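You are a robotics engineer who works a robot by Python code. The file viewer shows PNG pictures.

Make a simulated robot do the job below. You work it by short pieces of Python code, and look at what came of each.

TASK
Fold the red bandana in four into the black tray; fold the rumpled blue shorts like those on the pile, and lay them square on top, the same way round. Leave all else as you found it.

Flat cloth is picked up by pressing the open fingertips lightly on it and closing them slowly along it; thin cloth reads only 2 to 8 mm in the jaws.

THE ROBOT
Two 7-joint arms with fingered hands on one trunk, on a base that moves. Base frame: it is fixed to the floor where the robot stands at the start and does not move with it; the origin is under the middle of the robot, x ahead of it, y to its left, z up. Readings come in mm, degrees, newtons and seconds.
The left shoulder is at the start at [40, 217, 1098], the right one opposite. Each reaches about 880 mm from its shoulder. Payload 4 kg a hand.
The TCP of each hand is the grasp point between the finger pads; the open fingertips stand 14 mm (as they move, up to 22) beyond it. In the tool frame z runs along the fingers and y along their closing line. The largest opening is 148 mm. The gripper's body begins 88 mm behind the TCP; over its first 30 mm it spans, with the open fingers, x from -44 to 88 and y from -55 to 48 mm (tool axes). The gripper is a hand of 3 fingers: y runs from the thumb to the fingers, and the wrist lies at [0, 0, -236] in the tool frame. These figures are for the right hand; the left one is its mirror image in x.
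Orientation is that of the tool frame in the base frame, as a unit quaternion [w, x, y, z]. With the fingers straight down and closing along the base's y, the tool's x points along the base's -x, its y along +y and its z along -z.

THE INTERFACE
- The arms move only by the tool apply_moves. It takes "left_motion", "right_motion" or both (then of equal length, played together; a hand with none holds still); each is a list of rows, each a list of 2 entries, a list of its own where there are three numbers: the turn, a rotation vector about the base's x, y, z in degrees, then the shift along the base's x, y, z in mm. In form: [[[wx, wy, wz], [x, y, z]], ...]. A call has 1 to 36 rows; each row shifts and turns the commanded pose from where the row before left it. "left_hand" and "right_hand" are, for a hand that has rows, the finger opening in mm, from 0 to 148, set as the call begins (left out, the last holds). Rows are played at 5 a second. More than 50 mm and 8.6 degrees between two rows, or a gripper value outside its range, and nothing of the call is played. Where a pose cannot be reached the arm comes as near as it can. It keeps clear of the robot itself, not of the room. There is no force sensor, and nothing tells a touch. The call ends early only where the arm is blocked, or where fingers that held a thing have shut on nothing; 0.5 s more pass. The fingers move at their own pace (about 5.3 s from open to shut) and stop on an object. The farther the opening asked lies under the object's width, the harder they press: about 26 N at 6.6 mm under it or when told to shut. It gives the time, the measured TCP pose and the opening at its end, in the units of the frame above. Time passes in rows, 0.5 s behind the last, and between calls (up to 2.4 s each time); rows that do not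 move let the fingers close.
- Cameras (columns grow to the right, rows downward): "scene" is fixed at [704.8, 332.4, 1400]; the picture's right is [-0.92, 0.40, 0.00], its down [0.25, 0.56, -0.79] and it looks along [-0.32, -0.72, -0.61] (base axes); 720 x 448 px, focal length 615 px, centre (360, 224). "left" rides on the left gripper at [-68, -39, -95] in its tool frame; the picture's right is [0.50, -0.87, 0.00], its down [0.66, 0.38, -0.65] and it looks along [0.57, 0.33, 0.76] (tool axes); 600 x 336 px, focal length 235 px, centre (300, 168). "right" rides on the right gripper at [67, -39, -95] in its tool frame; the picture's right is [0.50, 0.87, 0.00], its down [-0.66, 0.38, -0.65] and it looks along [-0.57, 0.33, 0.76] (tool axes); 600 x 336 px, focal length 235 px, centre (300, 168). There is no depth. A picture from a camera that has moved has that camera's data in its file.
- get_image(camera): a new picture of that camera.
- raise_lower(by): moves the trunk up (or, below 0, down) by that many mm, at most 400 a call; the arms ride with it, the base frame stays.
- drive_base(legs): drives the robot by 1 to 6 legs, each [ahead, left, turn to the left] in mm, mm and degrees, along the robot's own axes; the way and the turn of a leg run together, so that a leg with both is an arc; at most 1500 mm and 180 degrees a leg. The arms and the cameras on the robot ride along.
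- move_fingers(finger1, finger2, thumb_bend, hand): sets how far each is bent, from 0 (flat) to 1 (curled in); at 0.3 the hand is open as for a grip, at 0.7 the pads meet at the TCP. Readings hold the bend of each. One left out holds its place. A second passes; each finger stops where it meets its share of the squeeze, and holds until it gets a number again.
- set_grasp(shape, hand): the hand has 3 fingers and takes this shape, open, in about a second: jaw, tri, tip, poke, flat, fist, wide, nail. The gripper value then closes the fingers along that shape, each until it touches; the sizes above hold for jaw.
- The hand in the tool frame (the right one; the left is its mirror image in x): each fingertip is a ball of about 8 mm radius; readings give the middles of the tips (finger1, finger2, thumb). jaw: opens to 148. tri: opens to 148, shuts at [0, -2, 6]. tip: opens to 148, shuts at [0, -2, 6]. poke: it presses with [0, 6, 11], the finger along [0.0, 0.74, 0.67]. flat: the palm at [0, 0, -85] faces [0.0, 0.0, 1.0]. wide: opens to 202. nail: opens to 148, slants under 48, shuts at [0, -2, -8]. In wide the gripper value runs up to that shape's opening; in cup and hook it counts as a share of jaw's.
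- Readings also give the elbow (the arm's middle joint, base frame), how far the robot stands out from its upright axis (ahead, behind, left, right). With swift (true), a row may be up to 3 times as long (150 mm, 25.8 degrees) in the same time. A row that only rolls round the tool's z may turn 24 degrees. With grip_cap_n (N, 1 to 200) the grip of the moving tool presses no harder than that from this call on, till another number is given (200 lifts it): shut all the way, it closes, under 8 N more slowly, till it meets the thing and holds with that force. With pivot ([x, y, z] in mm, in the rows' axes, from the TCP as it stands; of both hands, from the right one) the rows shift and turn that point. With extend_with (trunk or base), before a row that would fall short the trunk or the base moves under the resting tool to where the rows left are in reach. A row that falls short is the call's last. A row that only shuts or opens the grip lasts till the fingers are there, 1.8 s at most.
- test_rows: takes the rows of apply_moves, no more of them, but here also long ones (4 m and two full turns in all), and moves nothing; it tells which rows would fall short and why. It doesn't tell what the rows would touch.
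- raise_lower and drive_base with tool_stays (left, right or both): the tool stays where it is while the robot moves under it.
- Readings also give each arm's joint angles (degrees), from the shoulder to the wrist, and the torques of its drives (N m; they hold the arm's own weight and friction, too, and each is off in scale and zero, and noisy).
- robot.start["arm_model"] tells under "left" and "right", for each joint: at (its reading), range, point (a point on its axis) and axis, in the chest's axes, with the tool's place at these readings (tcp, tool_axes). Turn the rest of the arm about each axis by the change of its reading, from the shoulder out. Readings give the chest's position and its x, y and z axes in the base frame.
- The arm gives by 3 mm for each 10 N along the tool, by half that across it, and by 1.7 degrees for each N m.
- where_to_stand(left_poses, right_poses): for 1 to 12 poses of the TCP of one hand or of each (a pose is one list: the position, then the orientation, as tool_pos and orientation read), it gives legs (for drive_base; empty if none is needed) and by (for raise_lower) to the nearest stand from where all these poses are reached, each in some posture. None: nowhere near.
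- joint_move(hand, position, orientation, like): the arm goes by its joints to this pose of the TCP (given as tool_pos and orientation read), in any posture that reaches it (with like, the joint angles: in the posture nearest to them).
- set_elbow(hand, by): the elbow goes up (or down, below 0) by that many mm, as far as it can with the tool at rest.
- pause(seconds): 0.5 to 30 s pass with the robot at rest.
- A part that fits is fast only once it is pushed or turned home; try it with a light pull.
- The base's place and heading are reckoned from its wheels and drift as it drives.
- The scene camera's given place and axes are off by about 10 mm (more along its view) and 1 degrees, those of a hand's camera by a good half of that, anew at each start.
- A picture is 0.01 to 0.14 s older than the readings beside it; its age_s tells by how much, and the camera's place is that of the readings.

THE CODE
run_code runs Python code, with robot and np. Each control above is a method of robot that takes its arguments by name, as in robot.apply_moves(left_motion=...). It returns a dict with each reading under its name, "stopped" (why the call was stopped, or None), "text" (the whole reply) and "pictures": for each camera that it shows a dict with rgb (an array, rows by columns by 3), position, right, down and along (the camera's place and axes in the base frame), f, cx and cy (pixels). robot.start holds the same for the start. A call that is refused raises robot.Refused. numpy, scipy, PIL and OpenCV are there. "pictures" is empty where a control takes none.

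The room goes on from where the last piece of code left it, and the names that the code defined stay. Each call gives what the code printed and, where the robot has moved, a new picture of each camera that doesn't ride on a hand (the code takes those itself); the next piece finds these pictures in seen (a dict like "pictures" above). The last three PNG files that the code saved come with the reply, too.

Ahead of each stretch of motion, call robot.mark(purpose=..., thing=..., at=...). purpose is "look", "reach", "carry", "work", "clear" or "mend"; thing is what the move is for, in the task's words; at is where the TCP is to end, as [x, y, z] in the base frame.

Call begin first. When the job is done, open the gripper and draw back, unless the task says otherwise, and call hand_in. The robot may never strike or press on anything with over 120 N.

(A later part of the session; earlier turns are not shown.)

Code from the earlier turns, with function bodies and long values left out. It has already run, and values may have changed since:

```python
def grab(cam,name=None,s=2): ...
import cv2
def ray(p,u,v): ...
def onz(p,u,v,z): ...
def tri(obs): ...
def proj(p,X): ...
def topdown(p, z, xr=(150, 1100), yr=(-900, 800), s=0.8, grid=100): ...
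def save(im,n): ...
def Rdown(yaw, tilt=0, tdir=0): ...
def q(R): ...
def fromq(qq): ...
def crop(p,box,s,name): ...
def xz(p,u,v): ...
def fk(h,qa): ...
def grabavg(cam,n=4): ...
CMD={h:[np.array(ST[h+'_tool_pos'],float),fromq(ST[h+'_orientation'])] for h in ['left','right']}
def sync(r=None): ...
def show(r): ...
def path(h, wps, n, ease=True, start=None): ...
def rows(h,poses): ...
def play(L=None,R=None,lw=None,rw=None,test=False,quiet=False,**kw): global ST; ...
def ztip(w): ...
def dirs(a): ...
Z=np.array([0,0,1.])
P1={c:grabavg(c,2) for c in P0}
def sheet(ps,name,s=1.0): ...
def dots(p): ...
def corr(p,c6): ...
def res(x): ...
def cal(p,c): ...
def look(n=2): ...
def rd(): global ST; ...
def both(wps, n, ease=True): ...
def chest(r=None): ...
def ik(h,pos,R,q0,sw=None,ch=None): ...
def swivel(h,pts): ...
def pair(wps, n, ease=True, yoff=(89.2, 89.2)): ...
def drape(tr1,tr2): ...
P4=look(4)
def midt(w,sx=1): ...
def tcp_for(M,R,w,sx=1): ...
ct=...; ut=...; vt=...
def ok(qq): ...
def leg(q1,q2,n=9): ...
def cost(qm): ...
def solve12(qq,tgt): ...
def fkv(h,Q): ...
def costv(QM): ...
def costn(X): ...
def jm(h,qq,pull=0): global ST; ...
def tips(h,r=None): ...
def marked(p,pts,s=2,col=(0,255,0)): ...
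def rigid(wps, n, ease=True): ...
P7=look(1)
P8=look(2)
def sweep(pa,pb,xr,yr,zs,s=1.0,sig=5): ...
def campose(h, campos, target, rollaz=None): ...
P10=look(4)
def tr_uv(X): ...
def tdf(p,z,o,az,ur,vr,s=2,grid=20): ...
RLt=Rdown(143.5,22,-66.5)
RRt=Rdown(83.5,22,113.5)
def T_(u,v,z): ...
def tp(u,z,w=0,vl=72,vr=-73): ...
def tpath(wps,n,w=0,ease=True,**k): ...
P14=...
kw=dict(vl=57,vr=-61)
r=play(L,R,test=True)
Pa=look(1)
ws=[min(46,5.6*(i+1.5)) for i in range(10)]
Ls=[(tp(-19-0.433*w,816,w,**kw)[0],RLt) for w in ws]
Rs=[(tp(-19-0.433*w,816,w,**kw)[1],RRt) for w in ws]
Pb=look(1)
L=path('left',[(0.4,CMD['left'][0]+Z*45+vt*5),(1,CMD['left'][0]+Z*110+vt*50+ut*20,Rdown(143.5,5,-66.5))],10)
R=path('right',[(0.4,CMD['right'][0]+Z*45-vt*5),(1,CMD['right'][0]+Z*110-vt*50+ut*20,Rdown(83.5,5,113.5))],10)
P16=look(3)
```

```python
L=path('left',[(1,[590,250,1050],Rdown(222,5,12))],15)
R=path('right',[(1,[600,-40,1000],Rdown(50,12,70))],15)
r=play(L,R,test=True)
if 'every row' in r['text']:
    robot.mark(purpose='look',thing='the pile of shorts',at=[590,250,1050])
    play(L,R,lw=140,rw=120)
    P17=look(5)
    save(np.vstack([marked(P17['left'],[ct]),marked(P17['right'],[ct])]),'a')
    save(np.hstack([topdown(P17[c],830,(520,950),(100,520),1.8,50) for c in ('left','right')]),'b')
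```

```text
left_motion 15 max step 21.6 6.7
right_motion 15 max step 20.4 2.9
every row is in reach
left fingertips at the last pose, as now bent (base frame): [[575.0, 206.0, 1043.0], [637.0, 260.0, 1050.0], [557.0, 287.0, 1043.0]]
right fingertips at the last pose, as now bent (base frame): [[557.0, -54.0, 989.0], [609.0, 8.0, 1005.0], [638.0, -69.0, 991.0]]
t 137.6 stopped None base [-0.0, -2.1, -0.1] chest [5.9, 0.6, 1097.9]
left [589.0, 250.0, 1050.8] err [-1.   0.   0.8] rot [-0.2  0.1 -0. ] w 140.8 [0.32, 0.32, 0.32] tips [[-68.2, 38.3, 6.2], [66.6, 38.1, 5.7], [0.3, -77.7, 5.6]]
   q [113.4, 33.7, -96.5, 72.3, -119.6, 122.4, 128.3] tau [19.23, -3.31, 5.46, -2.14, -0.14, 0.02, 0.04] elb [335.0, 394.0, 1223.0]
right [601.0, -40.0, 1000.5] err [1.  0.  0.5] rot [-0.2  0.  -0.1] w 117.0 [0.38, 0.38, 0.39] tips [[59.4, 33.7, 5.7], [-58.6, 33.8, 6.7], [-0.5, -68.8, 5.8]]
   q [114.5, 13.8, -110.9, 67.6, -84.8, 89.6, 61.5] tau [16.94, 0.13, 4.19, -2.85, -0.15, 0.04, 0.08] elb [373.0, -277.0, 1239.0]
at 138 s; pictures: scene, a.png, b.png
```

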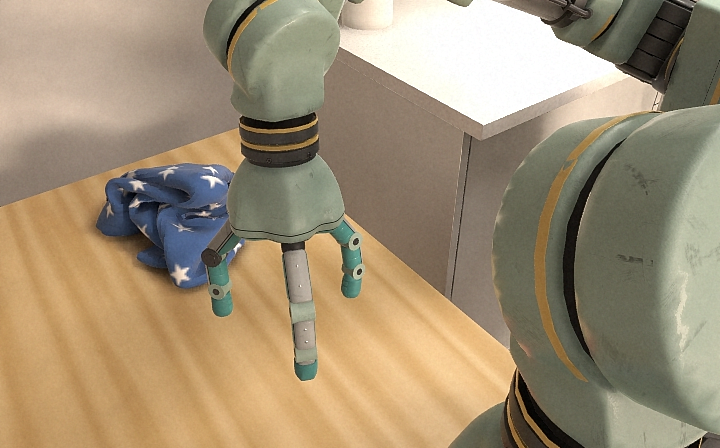

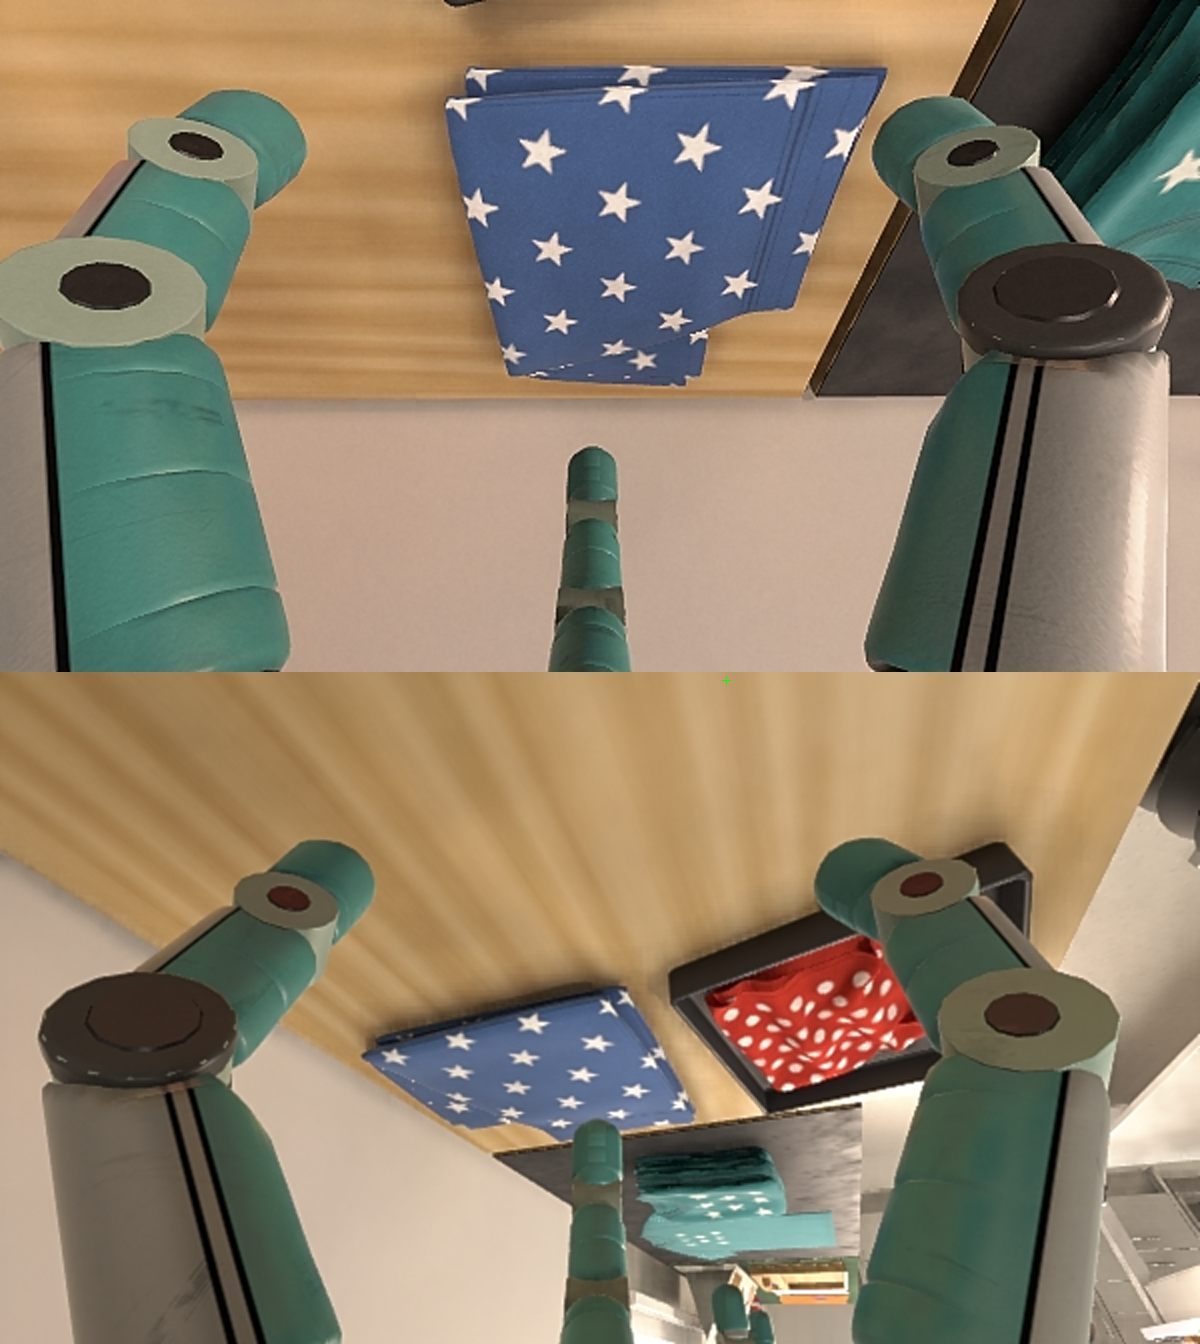

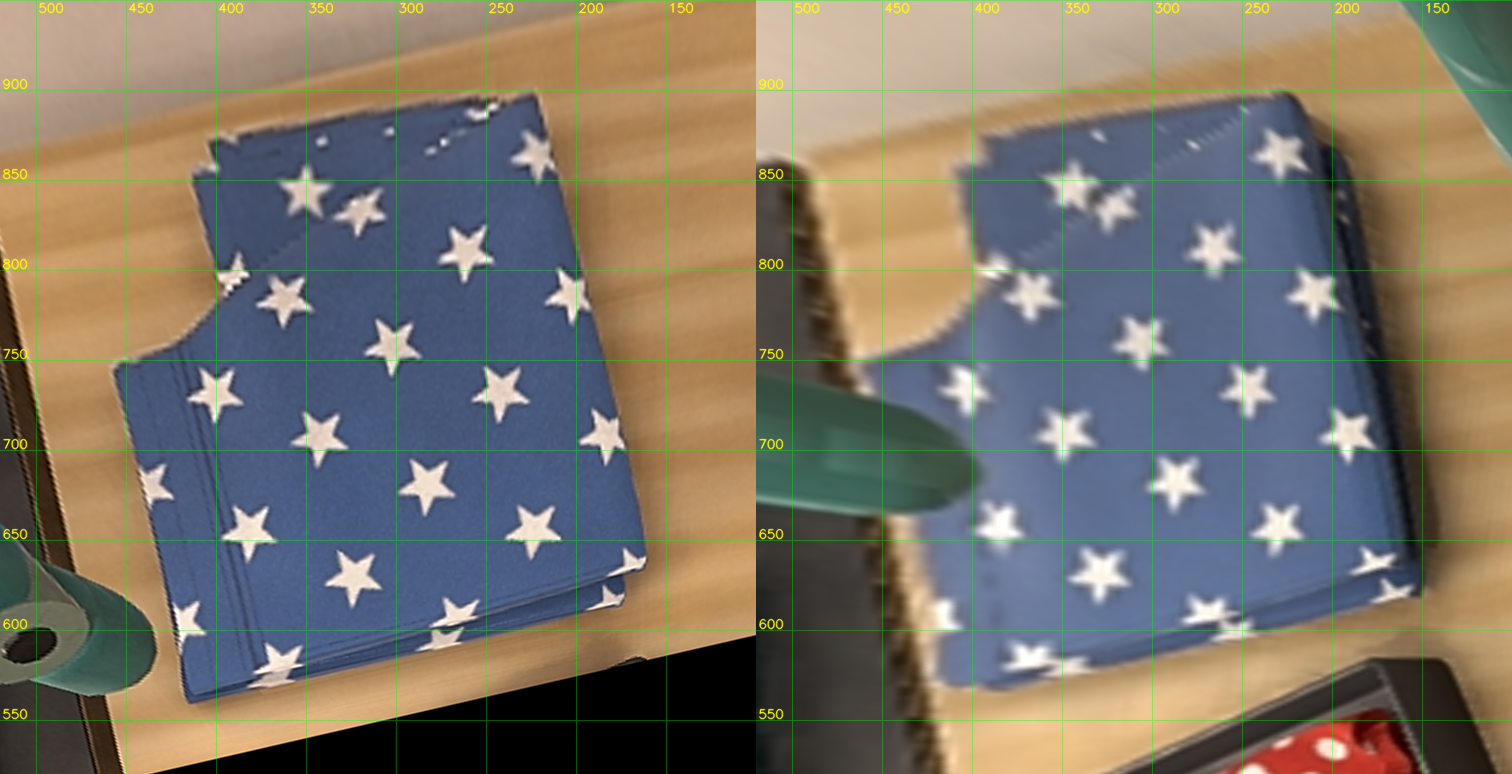

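```python
def enh(p,box,s,g=0.7):
    a=p['rgb'][box[1]:box[3],box[0]:box[2]].astype(np.float32)/255
    return cv2.resize((np.clip(a*1.15,0,1)**g*255).astype(np.uint8),None,fx=s,fy=s,interpolation=cv2.INTER_CUBIC)
save(enh(P17['left'],(205,15,465,205),6,0.9),'a')
save(np.vstack([enh(P14['left'],(330,0,600,190),3),enh(P14['right'],(0,0,270,190),3)]),'b')
save(np.hstack([enh(P16['left'],(400,0,600,240),4),enh(P16['right'],(0,0,200,240),4)]),'c')
```

```text
at 138 s; pictures: a.png, b.png, c.png
```

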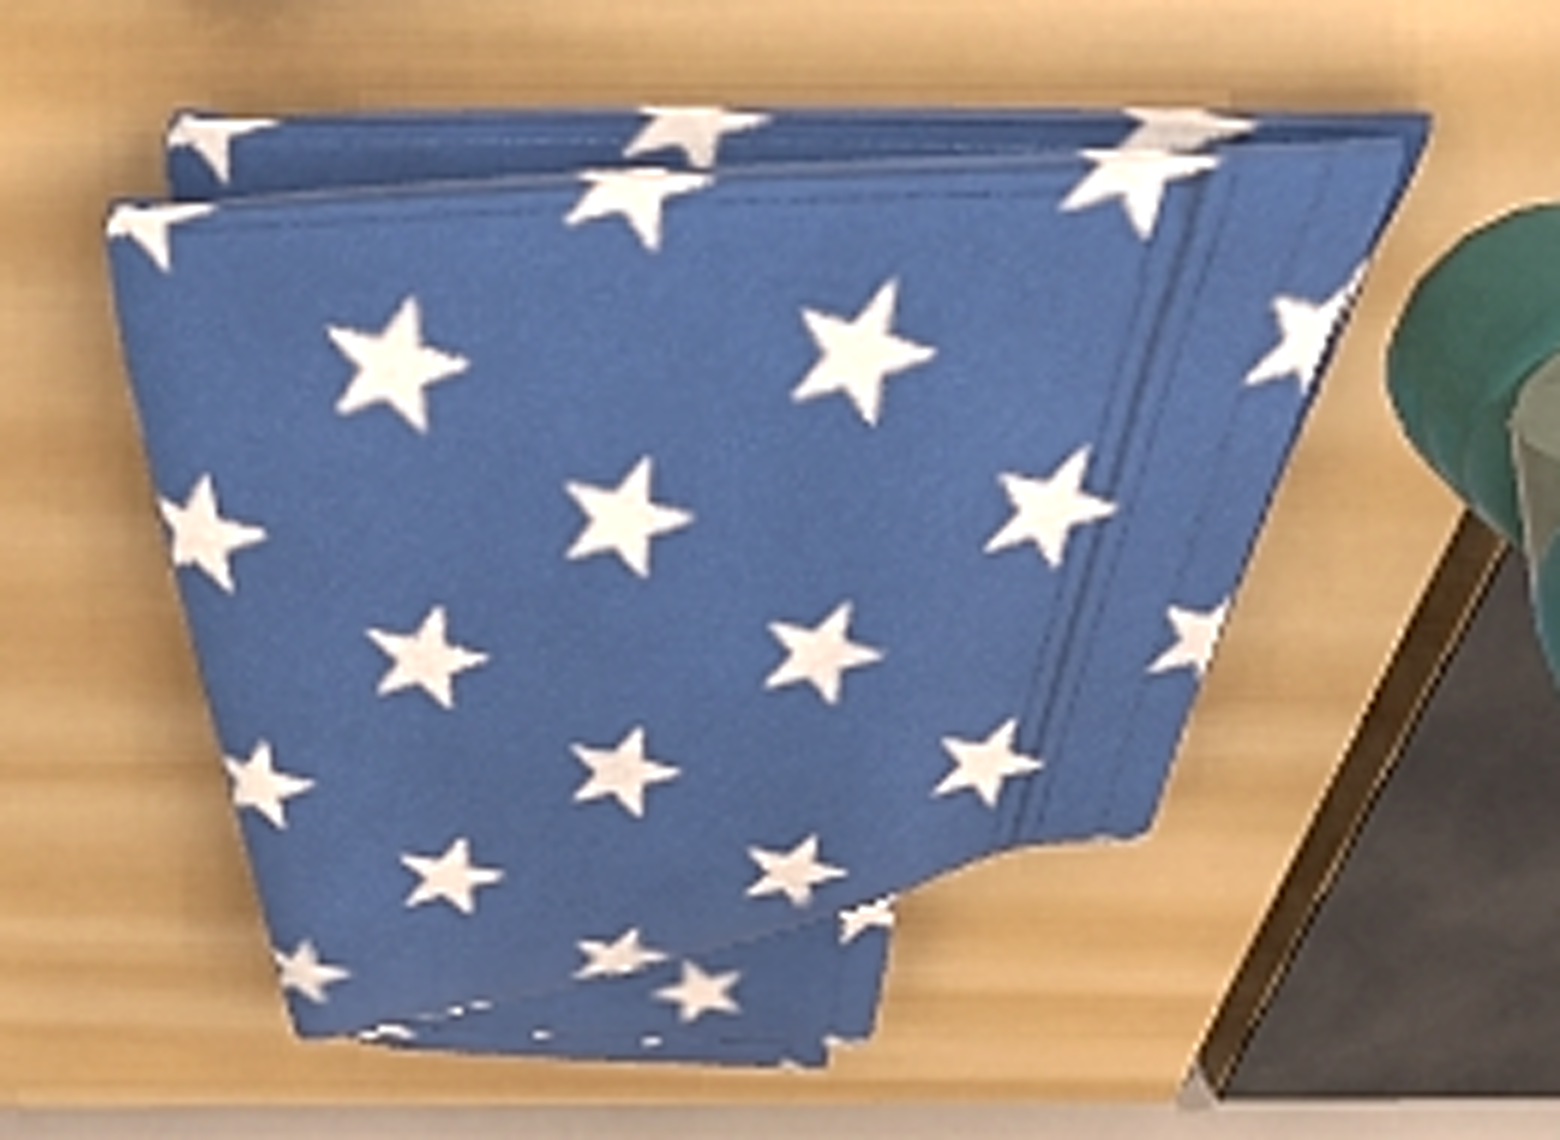

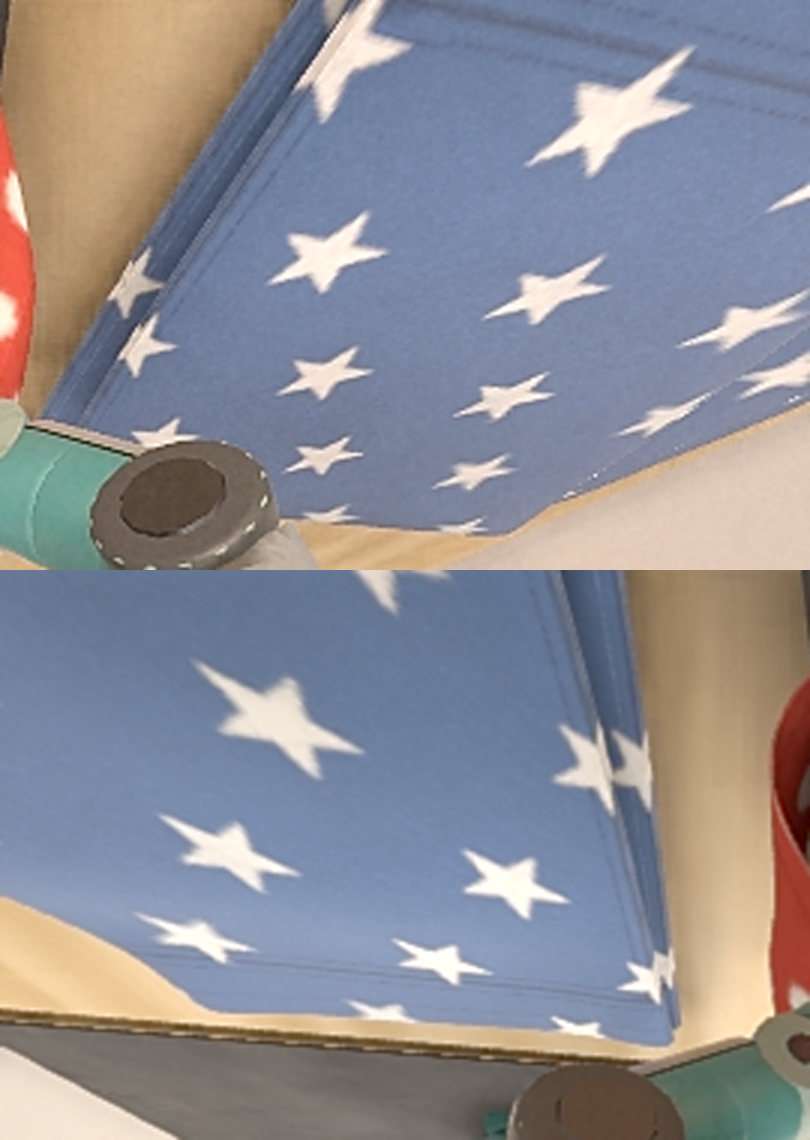

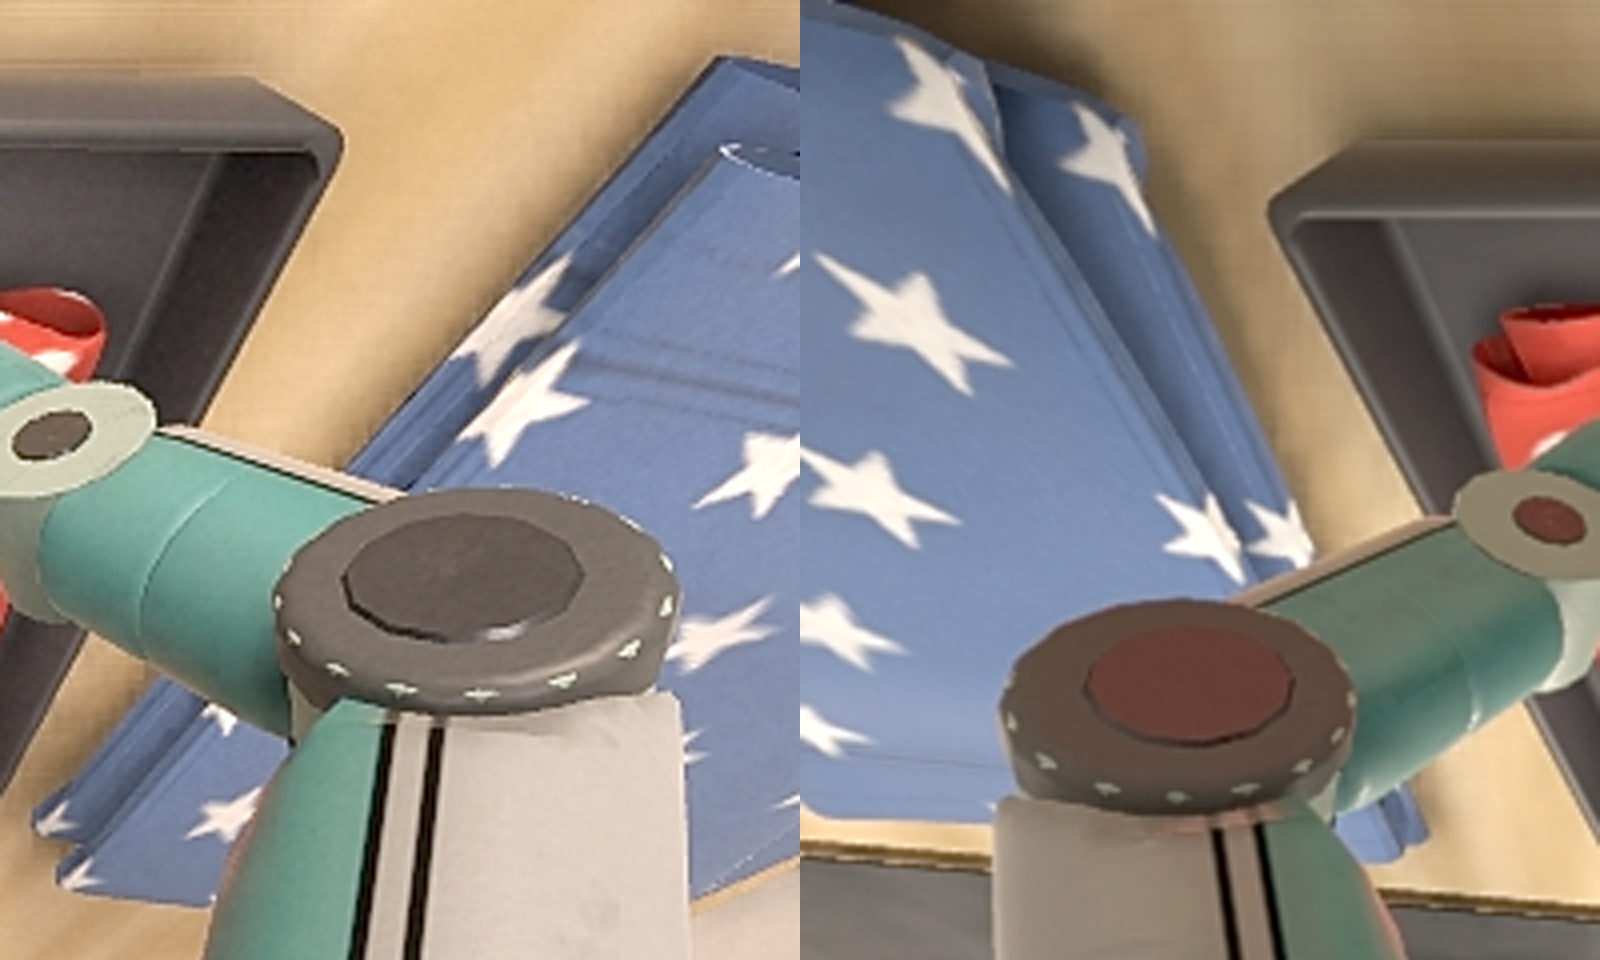

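```python
TA=12.5;tu,tv=dirs(TA)
def UV(X): X=np.array(X,float);return np.array([X@tu,X@tv,X[2]]).round(0)
def W_(u,v,z): return tu*u+tv*v+Z*z
ps=P17['scene']
for z in (850,900,950): print(z,[UV(onz(ps,u,v,z)) for u,v in ((483,125),(285,16),(580,90),(366,25))])
print('floor',[UV(onz(ps,u,v,z)) for u,v in ((510,348),(543,326)) for z in (0,100)])
print('table corner',UV(onz(ps,242,127,800)),'edge',UV(onz(ps,590,420,800)),UV(onz(ps,0,207,800)))
for nm,(u,v) in {'near-left':(560,415),'near-right':(635,162),'far-right':(898,222),'waist far':(748,456),'hem':(858,413)}.items(): print(nm,UV([u,v,830]))
sheet([P7['left'],P10['left'],P14['left'],P4['right']],'a',1.3)
```

```text
850 [array([  -5., -498.,  850.]), array([    4., -1186.,   850.]), array([-265., -489.,  850.]), array([ -126., -1020.,   850.])]
900 [array([  64., -437.,  900.]), array([   73., -1062.,   900.]), array([-172., -428.,  900.]), array([ -45., -911.,  900.])]
950 [array([ 134., -376.,  950.]), array([ 142., -937.,  950.]), array([ -78., -368.,  950.]), array([  36., -801.,  950.])]
floor [array([-307., -537.,    0.]), array([-231., -486.,  100.]), array([-453., -538.,    0.]), array([-366., -488.,  100.])]
table corner [ 316. -825.  800.] edge [306.  -8. 800.] [ 754. -815.  800.]
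near-left [637. 284. 830.]
near-right [655.  21. 830.]
far-right [925.  22. 830.]
waist far [829. 283. 830.]
hem [927. 218. 830.]
at 138 s; pictures: a.png
```

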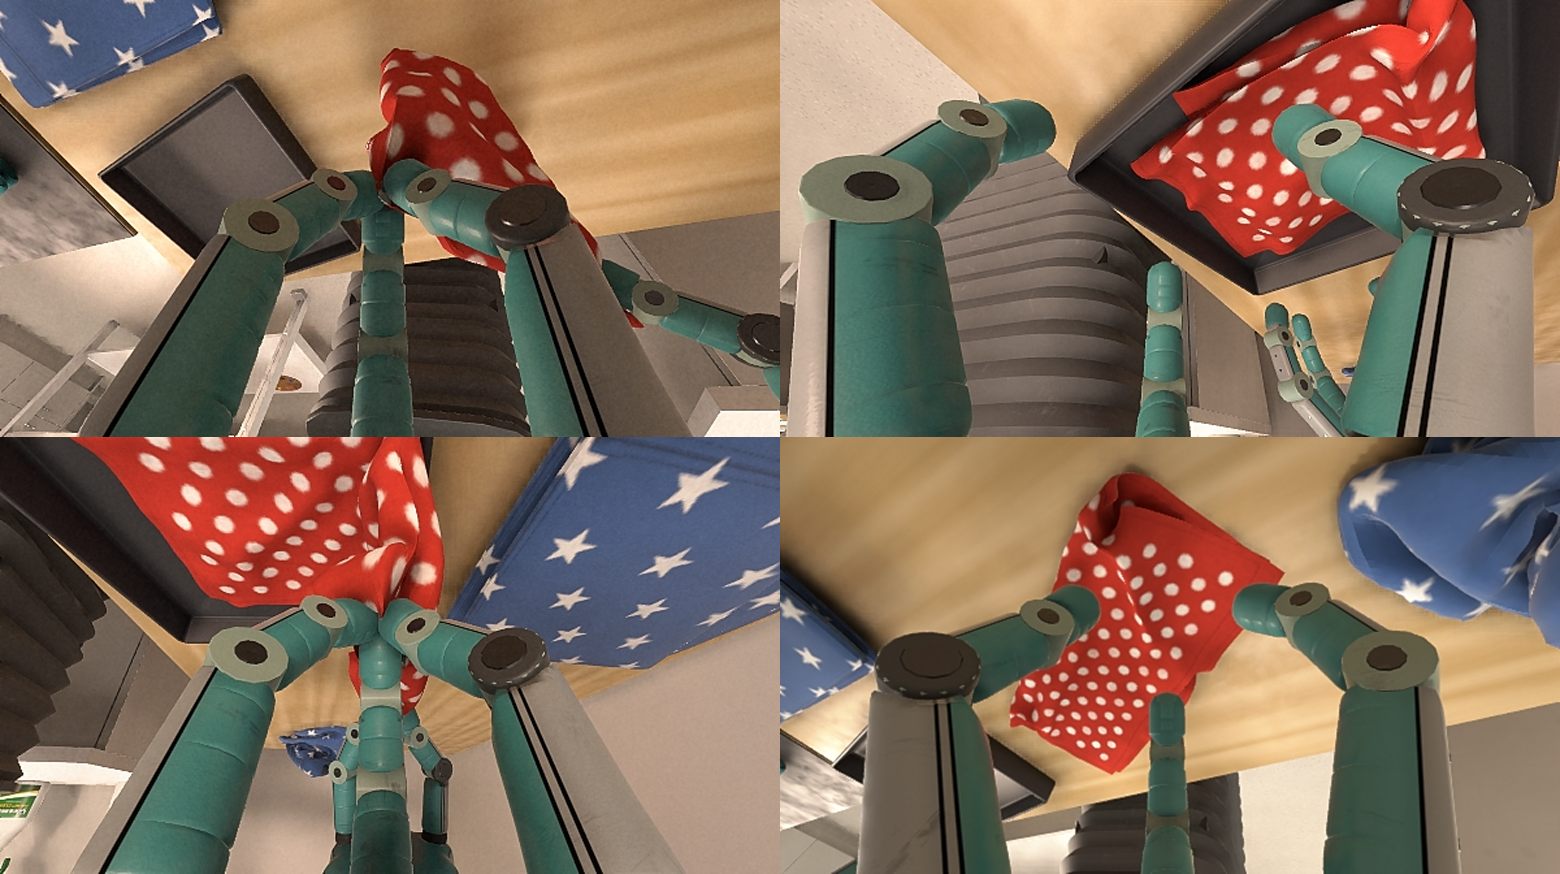

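```python
ims=[]
for p in (P7['left'],P4['left'],P14['left'],P1['left'],P8['left'],P16['left']):
    ims.append({'rgb':marked(p,[onz(ps,483,125,z) for z in (800,850,900,950)],1)})
sheet(ims,'a',1.3)
```

```text
at 138 s; pictures: a.png
```

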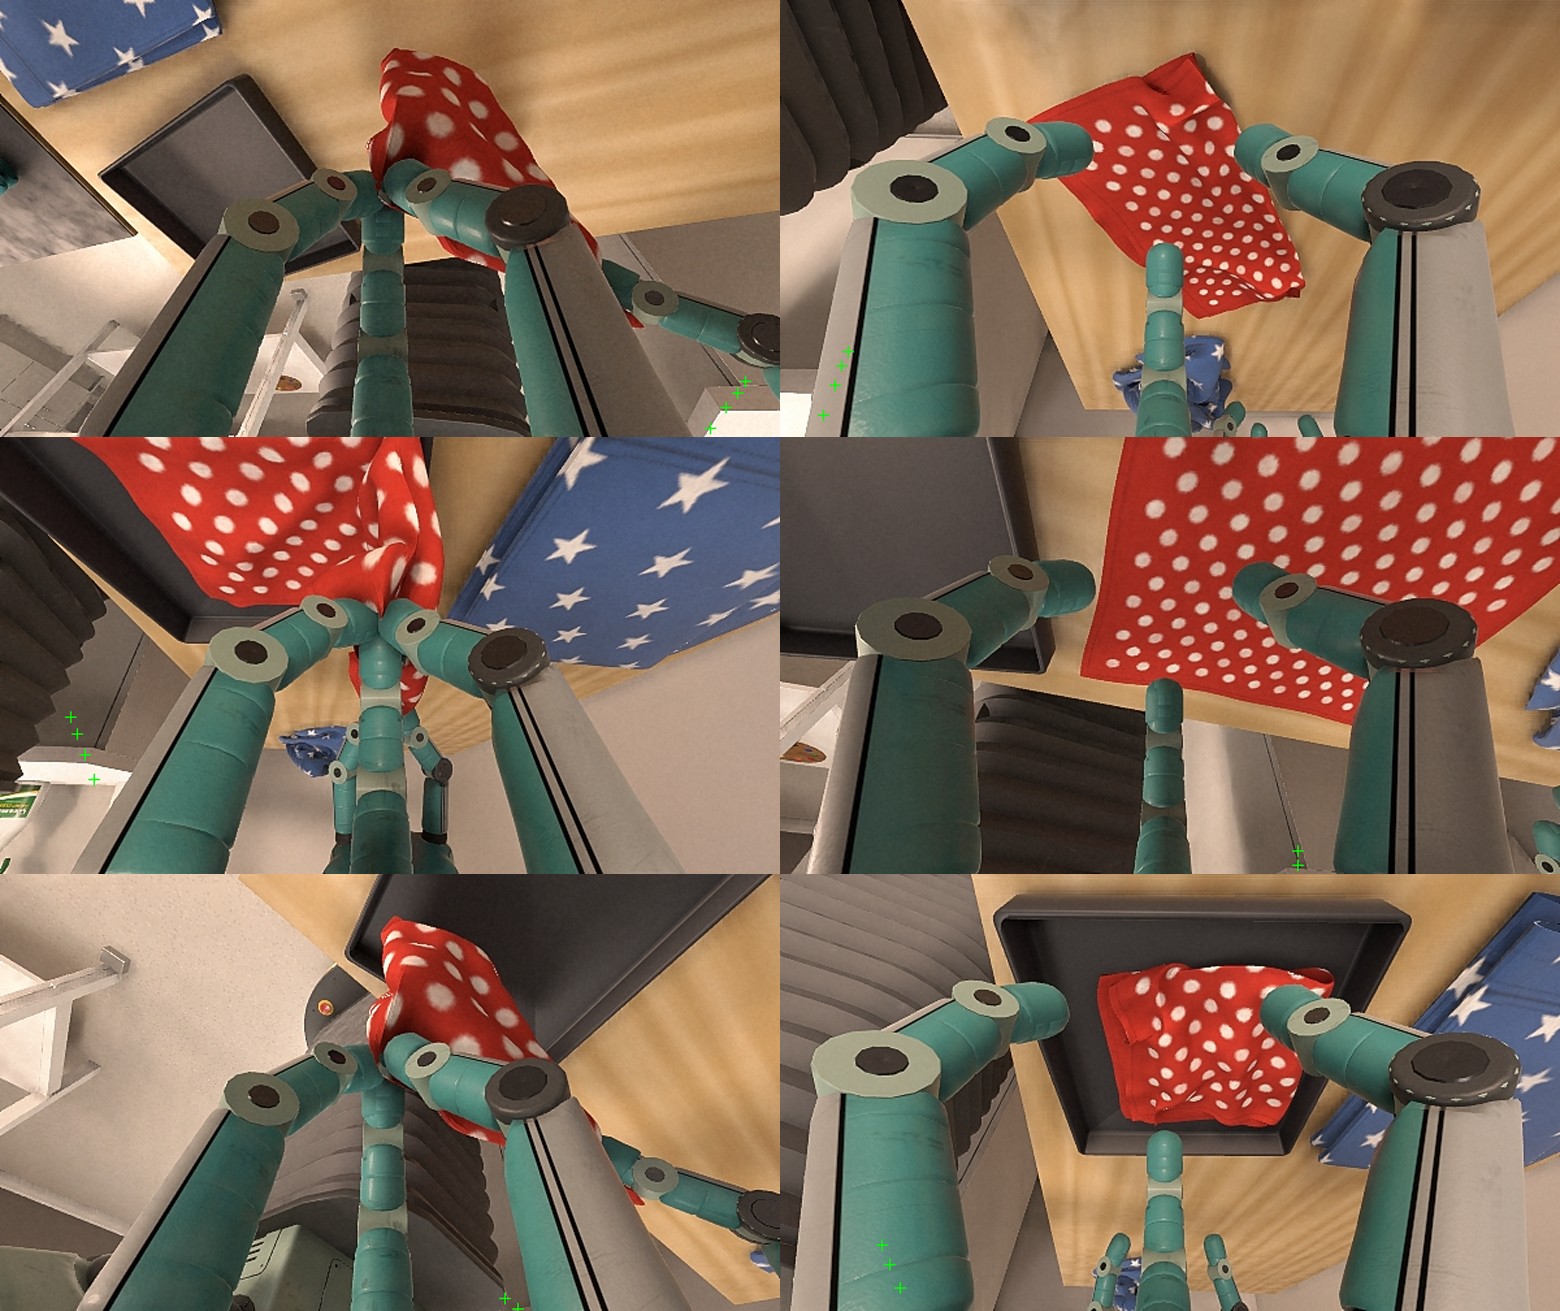

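```python
robot.mark(purpose='reach',thing='blue shorts',at=[620,-400,1020])
r=robot.drive_base(legs=[[55,-116,0]]);ST=r;sync();show(r);print(r['text'][:200]);print(r['stands out'])
pr,Rr=campose('right',np.array([500,-450,1110.]),[740,-500,830.])
pl,Rl=campose('left',np.array([560,-90,1070.]),[660,-520,830.])
print(pr,Rr.apply([0,0,1]),np.degrees(np.arctan2(*Rr.apply([0,1,0])[[1,0]]))-90,pl,Rl.apply([0,0,1]),np.degrees(np.arctan2(*Rl.apply([0,1,0])[[1,0]]))-90)
L=path('left',[(1,pl,Rl)],18);R=path('right',[(1,pr,Rr)],18)
r=play(L,R,test=True)
```

```text
t 139.7 stopped None base [50.5, -114.5, -0.0] chest [59.8, -116.2, 1097.9]
left [643.4, 133.6, 1051.2] err [0. 0. 0.] rot [0. 0. 0.] w 140.8 [0.32, 0.32, 0.32] tips [[-68.2, 38.3, 6.2], [66.6, 38.1, 5.7], [0.3, -77.7, 5.6]]
   q [113.5, 33.5, -96.7, 72.1, -119.7, 122.6, 128.1] tau [18.56, -2.96, 5.27, -2.32, 0.0, -0.06, -0.03] elb [390.0, 276.0, 1223.0]
right [655.4, -157.0, 1001.4] err [0. 0. 0.] rot [0. 0. 0.] w 117.0 [0.38, 0.38, 0.39] tips [[59.4, 33.7, 5.7], [-58.6, 33.8, 6.7], [-0.5, -68.8, 5.8]]
   q [114.4, 13.9, -110.8, 67.5, -84.7, 89.6, 61.2] tau [16.02, -0.62, 4.01, -2.89, -0.12, 0.08, 0.0] elb [428.0, -395.0, 1238.0]
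time: 139.7
left_tool_pos: [643.4, 133.6, 1051.2]
left_orientation: [0.006, 0.932, 0.359, 0.042]
left_width: 140.8
left_shape: jaw
left_bend: [0.32, 0.32, 0.32]
left_fingertips: [[-68.2, 38.3, 6.2], [
[680.0, 280.0, 470.0, 350.0]
[ 576.4640863  -465.61086929 1015.4243992 ] [ 5.36972685e-03 -9.74729598e-04 -9.99985108e-01] -41.750104509645276 [ 583.69910138 -193.28548121 1008.31157349] [ 0.07948188 -0.3423943  -0.93618843] -228.53587694791048
left_motion 18 max step 23.7 6.4
right_motion 18 max step 22.5 6.5
every row is in reach
left fingertips at the last pose, as now bent (base frame): [[510.0, -175.0, 989.0], [600.0, -267.0, 1030.0], [642.0, -145.0, 989.0]]
right fingertips at the last pose, as now bent (base frame): [[555.0, -401.0, 1009.0], [643.0, -480.0, 1010.0], [531.0, -517.0, 1009.0]]
at 140 s; pictures: scene
```

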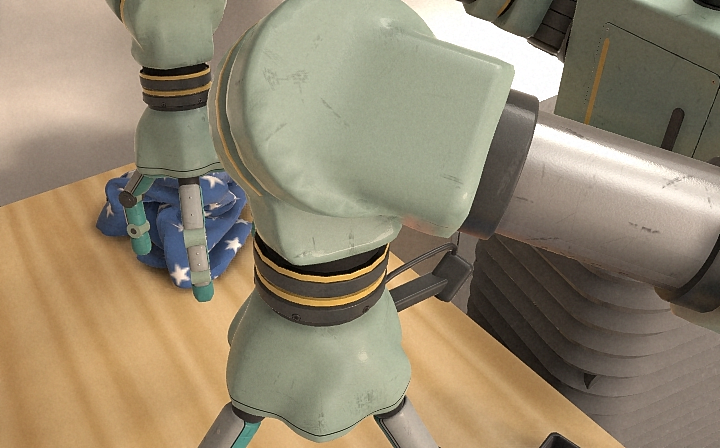

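```python
L=path('left',[(1,[480,-30,990],Rdown(155,15,-55))],16);R=path('right',[(1,pr+[-10,0,-20],Rr)],16)
r=play(L,R,test=True)
if 'every row' in r['text']:
    play(L,R,rw=140)
    P18=look(5)
    save(enh(P18['right'],(100,0,500,260),4,0.8),'a')
    save(enh(P18['left'],(150,20,450,240),5,0.8),'b')
```

```text
left_motion 16 max step 19.0 5.4
right_motion 16 max step 25.5 7.3
every row is in reach
left fingertips at the last pose, as now bent (base frame): [[403.0, -40.0, 974.0], [523.0, -93.0, 1004.0], [514.0, 38.0, 974.0]]
right fingertips at the last pose, as now bent (base frame): [[545.0, -401.0, 989.0], [633.0, -480.0, 989.0], [521.0, -517.0, 989.0]]
t 144.1 stopped None base [50.5, -114.5, -0.0] chest [59.3, -118.4, 1098.5]
left [480.0, -30.6, 989.4] err [ 0.  -0.6 -0.6] rot [0.3 0.1 0.2] w 140.8 [0.32, 0.32, 0.32] tips [[-68.2, 38.3, 6.2], [66.6, 38.1, 5.7], [0.3, -77.7, 5.6]]
   q [102.7, 36.3, -81.6, 121.5, -113.2, 103.2, 119.9] tau [15.38, -0.91, 5.56, -1.94, -0.12, -0.16, -0.01] elb [398.0, 291.0, 1172.0]
right [566.3, -466.6, 994.9] err [-0.2 -1.  -0.5] rot [ 0.1  0.1 -0.2] w 139.3 [0.32, 0.32, 0.33] tips [[68.0, 39.4, 5.7], [-68.3, 39.1, 6.6], [0.5, -78.0, 6.1]]
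   q [127.7, 48.6, -125.3, 89.7, -98.2, 102.4, 132.6] tau [12.49, -6.92, 5.07, -2.09, -0.15, 0.12, 0.07] elb [311.0, -592.0, 1244.0]
at 144 s; pictures: scene, a.png, b.png
```

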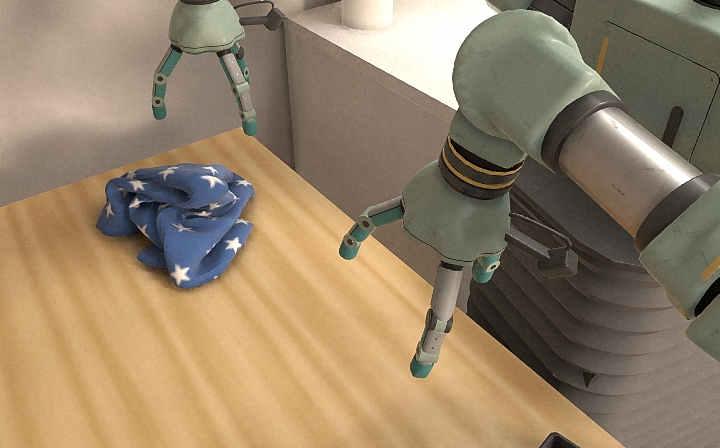

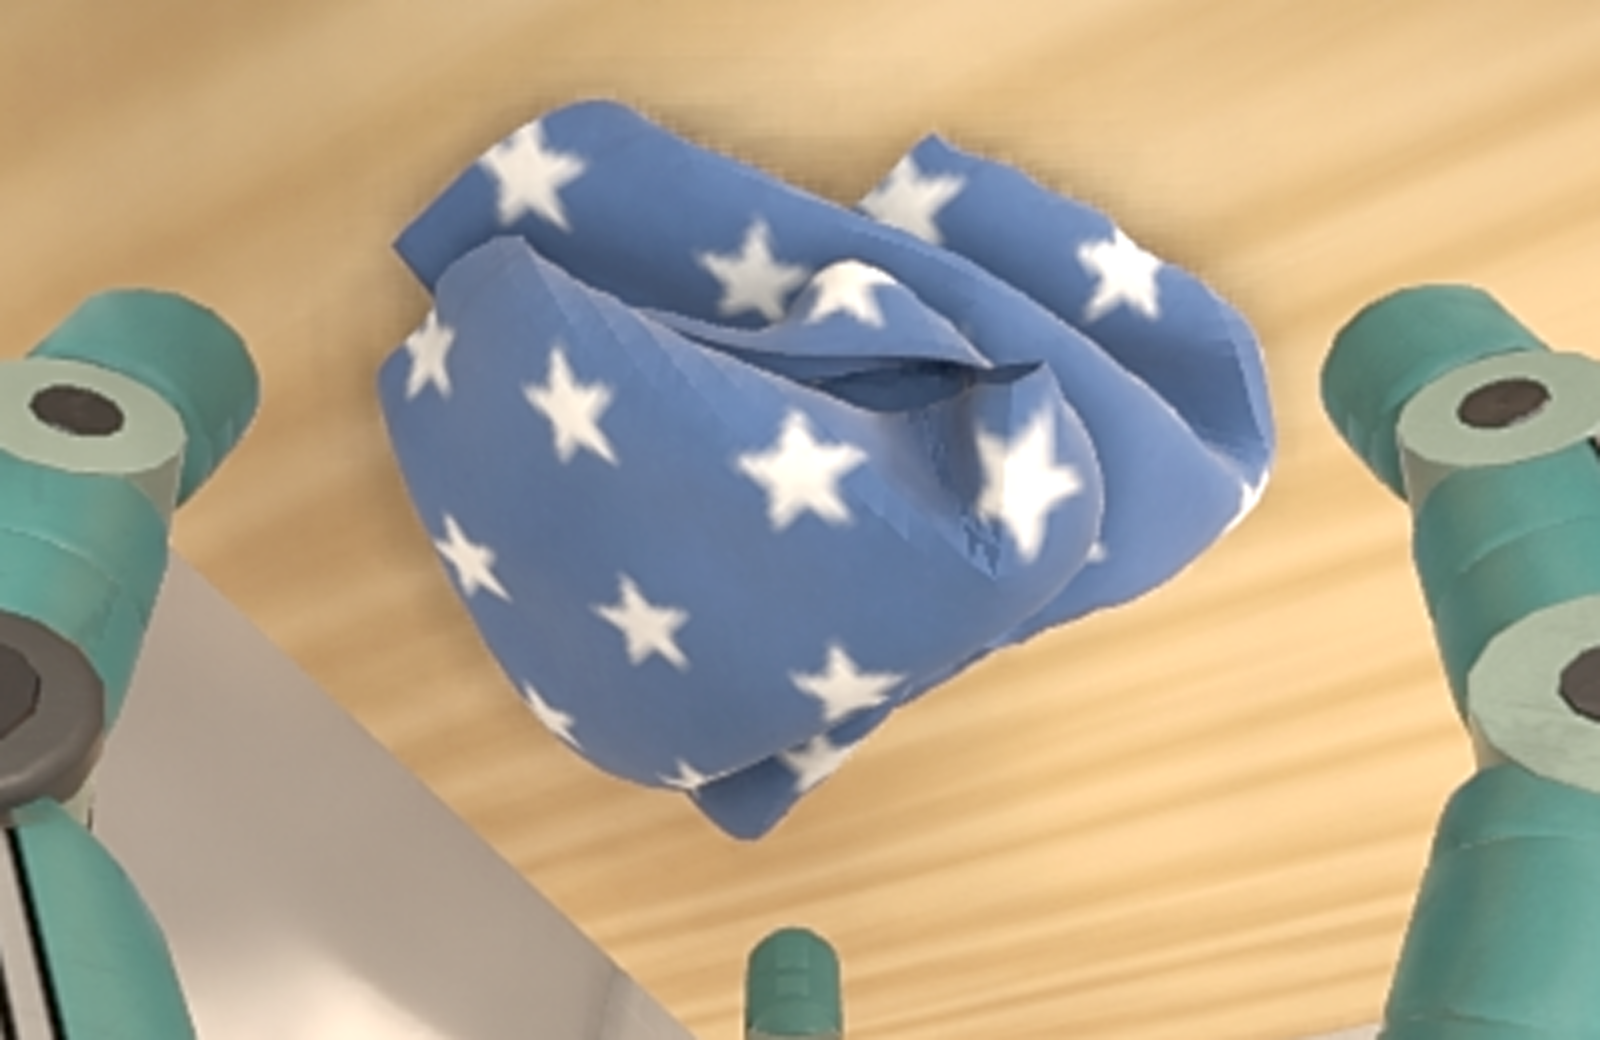

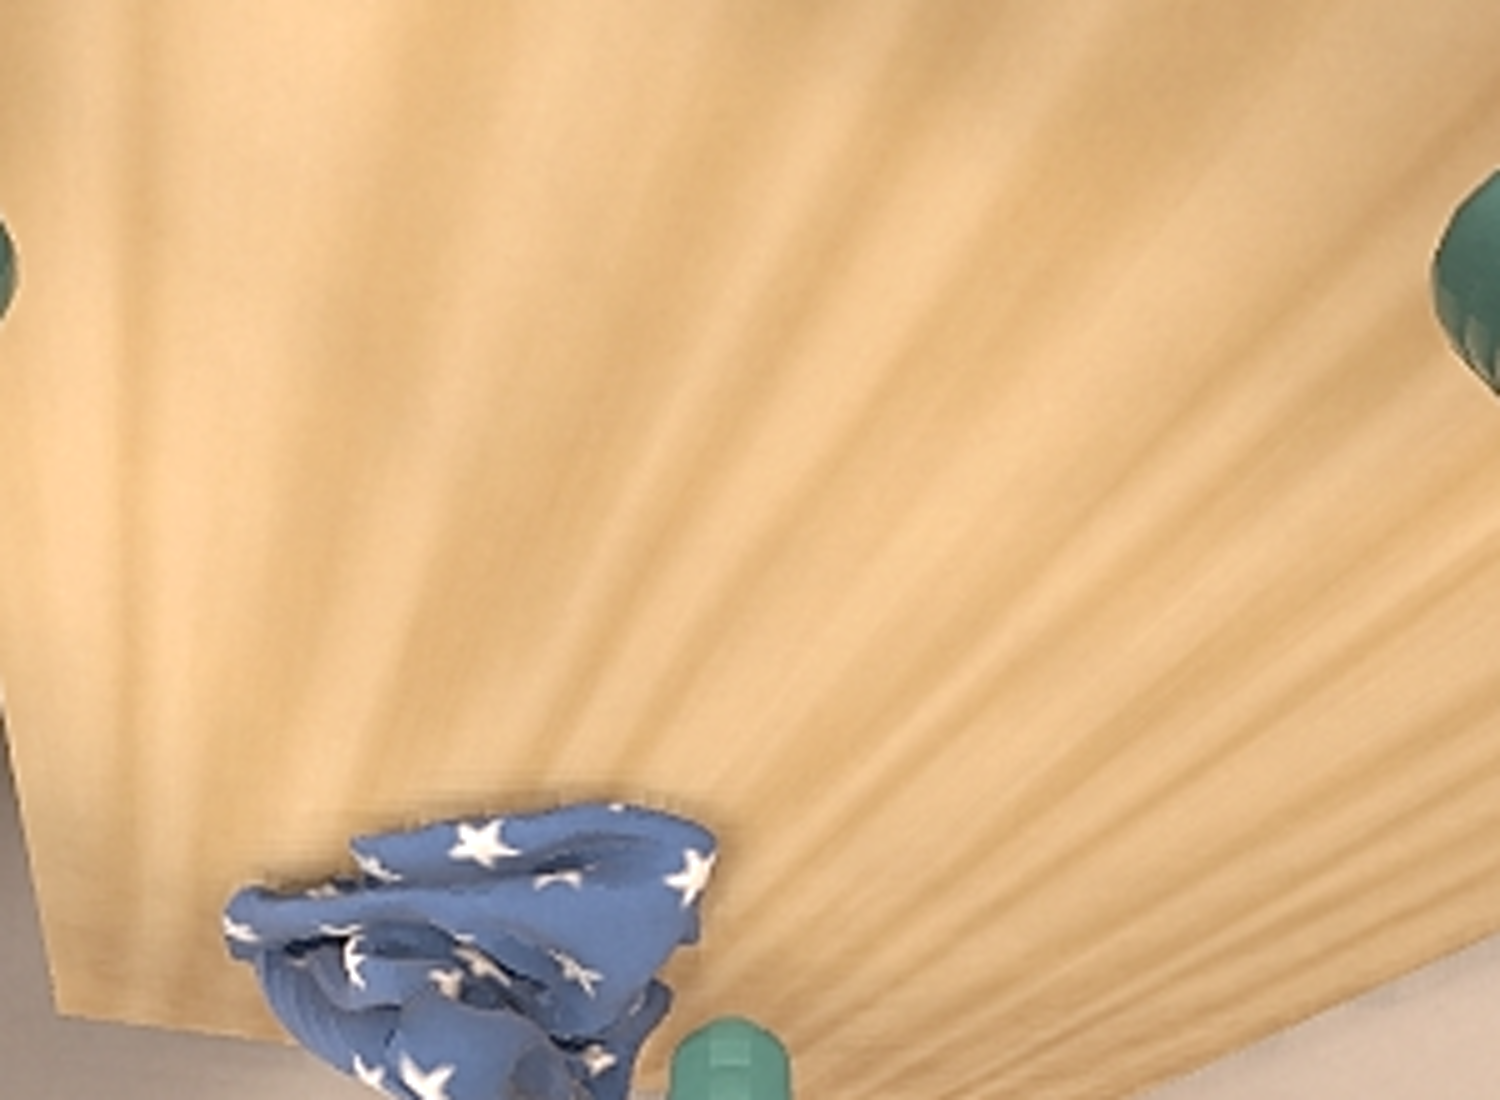

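```python
def grabf(cam,n=12):
    ps=[robot.get_image(camera=cam)['pictures'][cam] for i in range(n)]
    p=dict(ps[-1]);p['rgbf']=np.mean([x['rgb'] for x in ps],0).astype(np.float32);p['rgb']=p['rgbf'].round().astype(np.uint8);return cal(p,cam)
def hp(p,box,s,k=5,sig=3):
    a=p.get('rgbf',p['rgb'].astype(np.float32))[box[1]:box[3],box[0]:box[2]]
    g=np.log(a.mean(2)+8);d=g-cv2.medianBlur(g.astype(np.float32),5)
    b=(np.clip(a/255*1.2,0,1)**0.6)*np.exp(np.clip(d*k,-0.6,0.6))[...,None]
    return cv2.resize((np.clip(b,0,1)*255).astype(np.uint8),None,fx=s,fy=s,interpolation=cv2.INTER_CUBIC)
Ps=grabf('scene',16);Pr=grabf('right',12)
save(hp(Ps,(85,150,265,300),8),'a');save(hp(Pr,(180,10,430,220),6),'b')
```

```text
at 144 s; pictures: a.png, b.png
```

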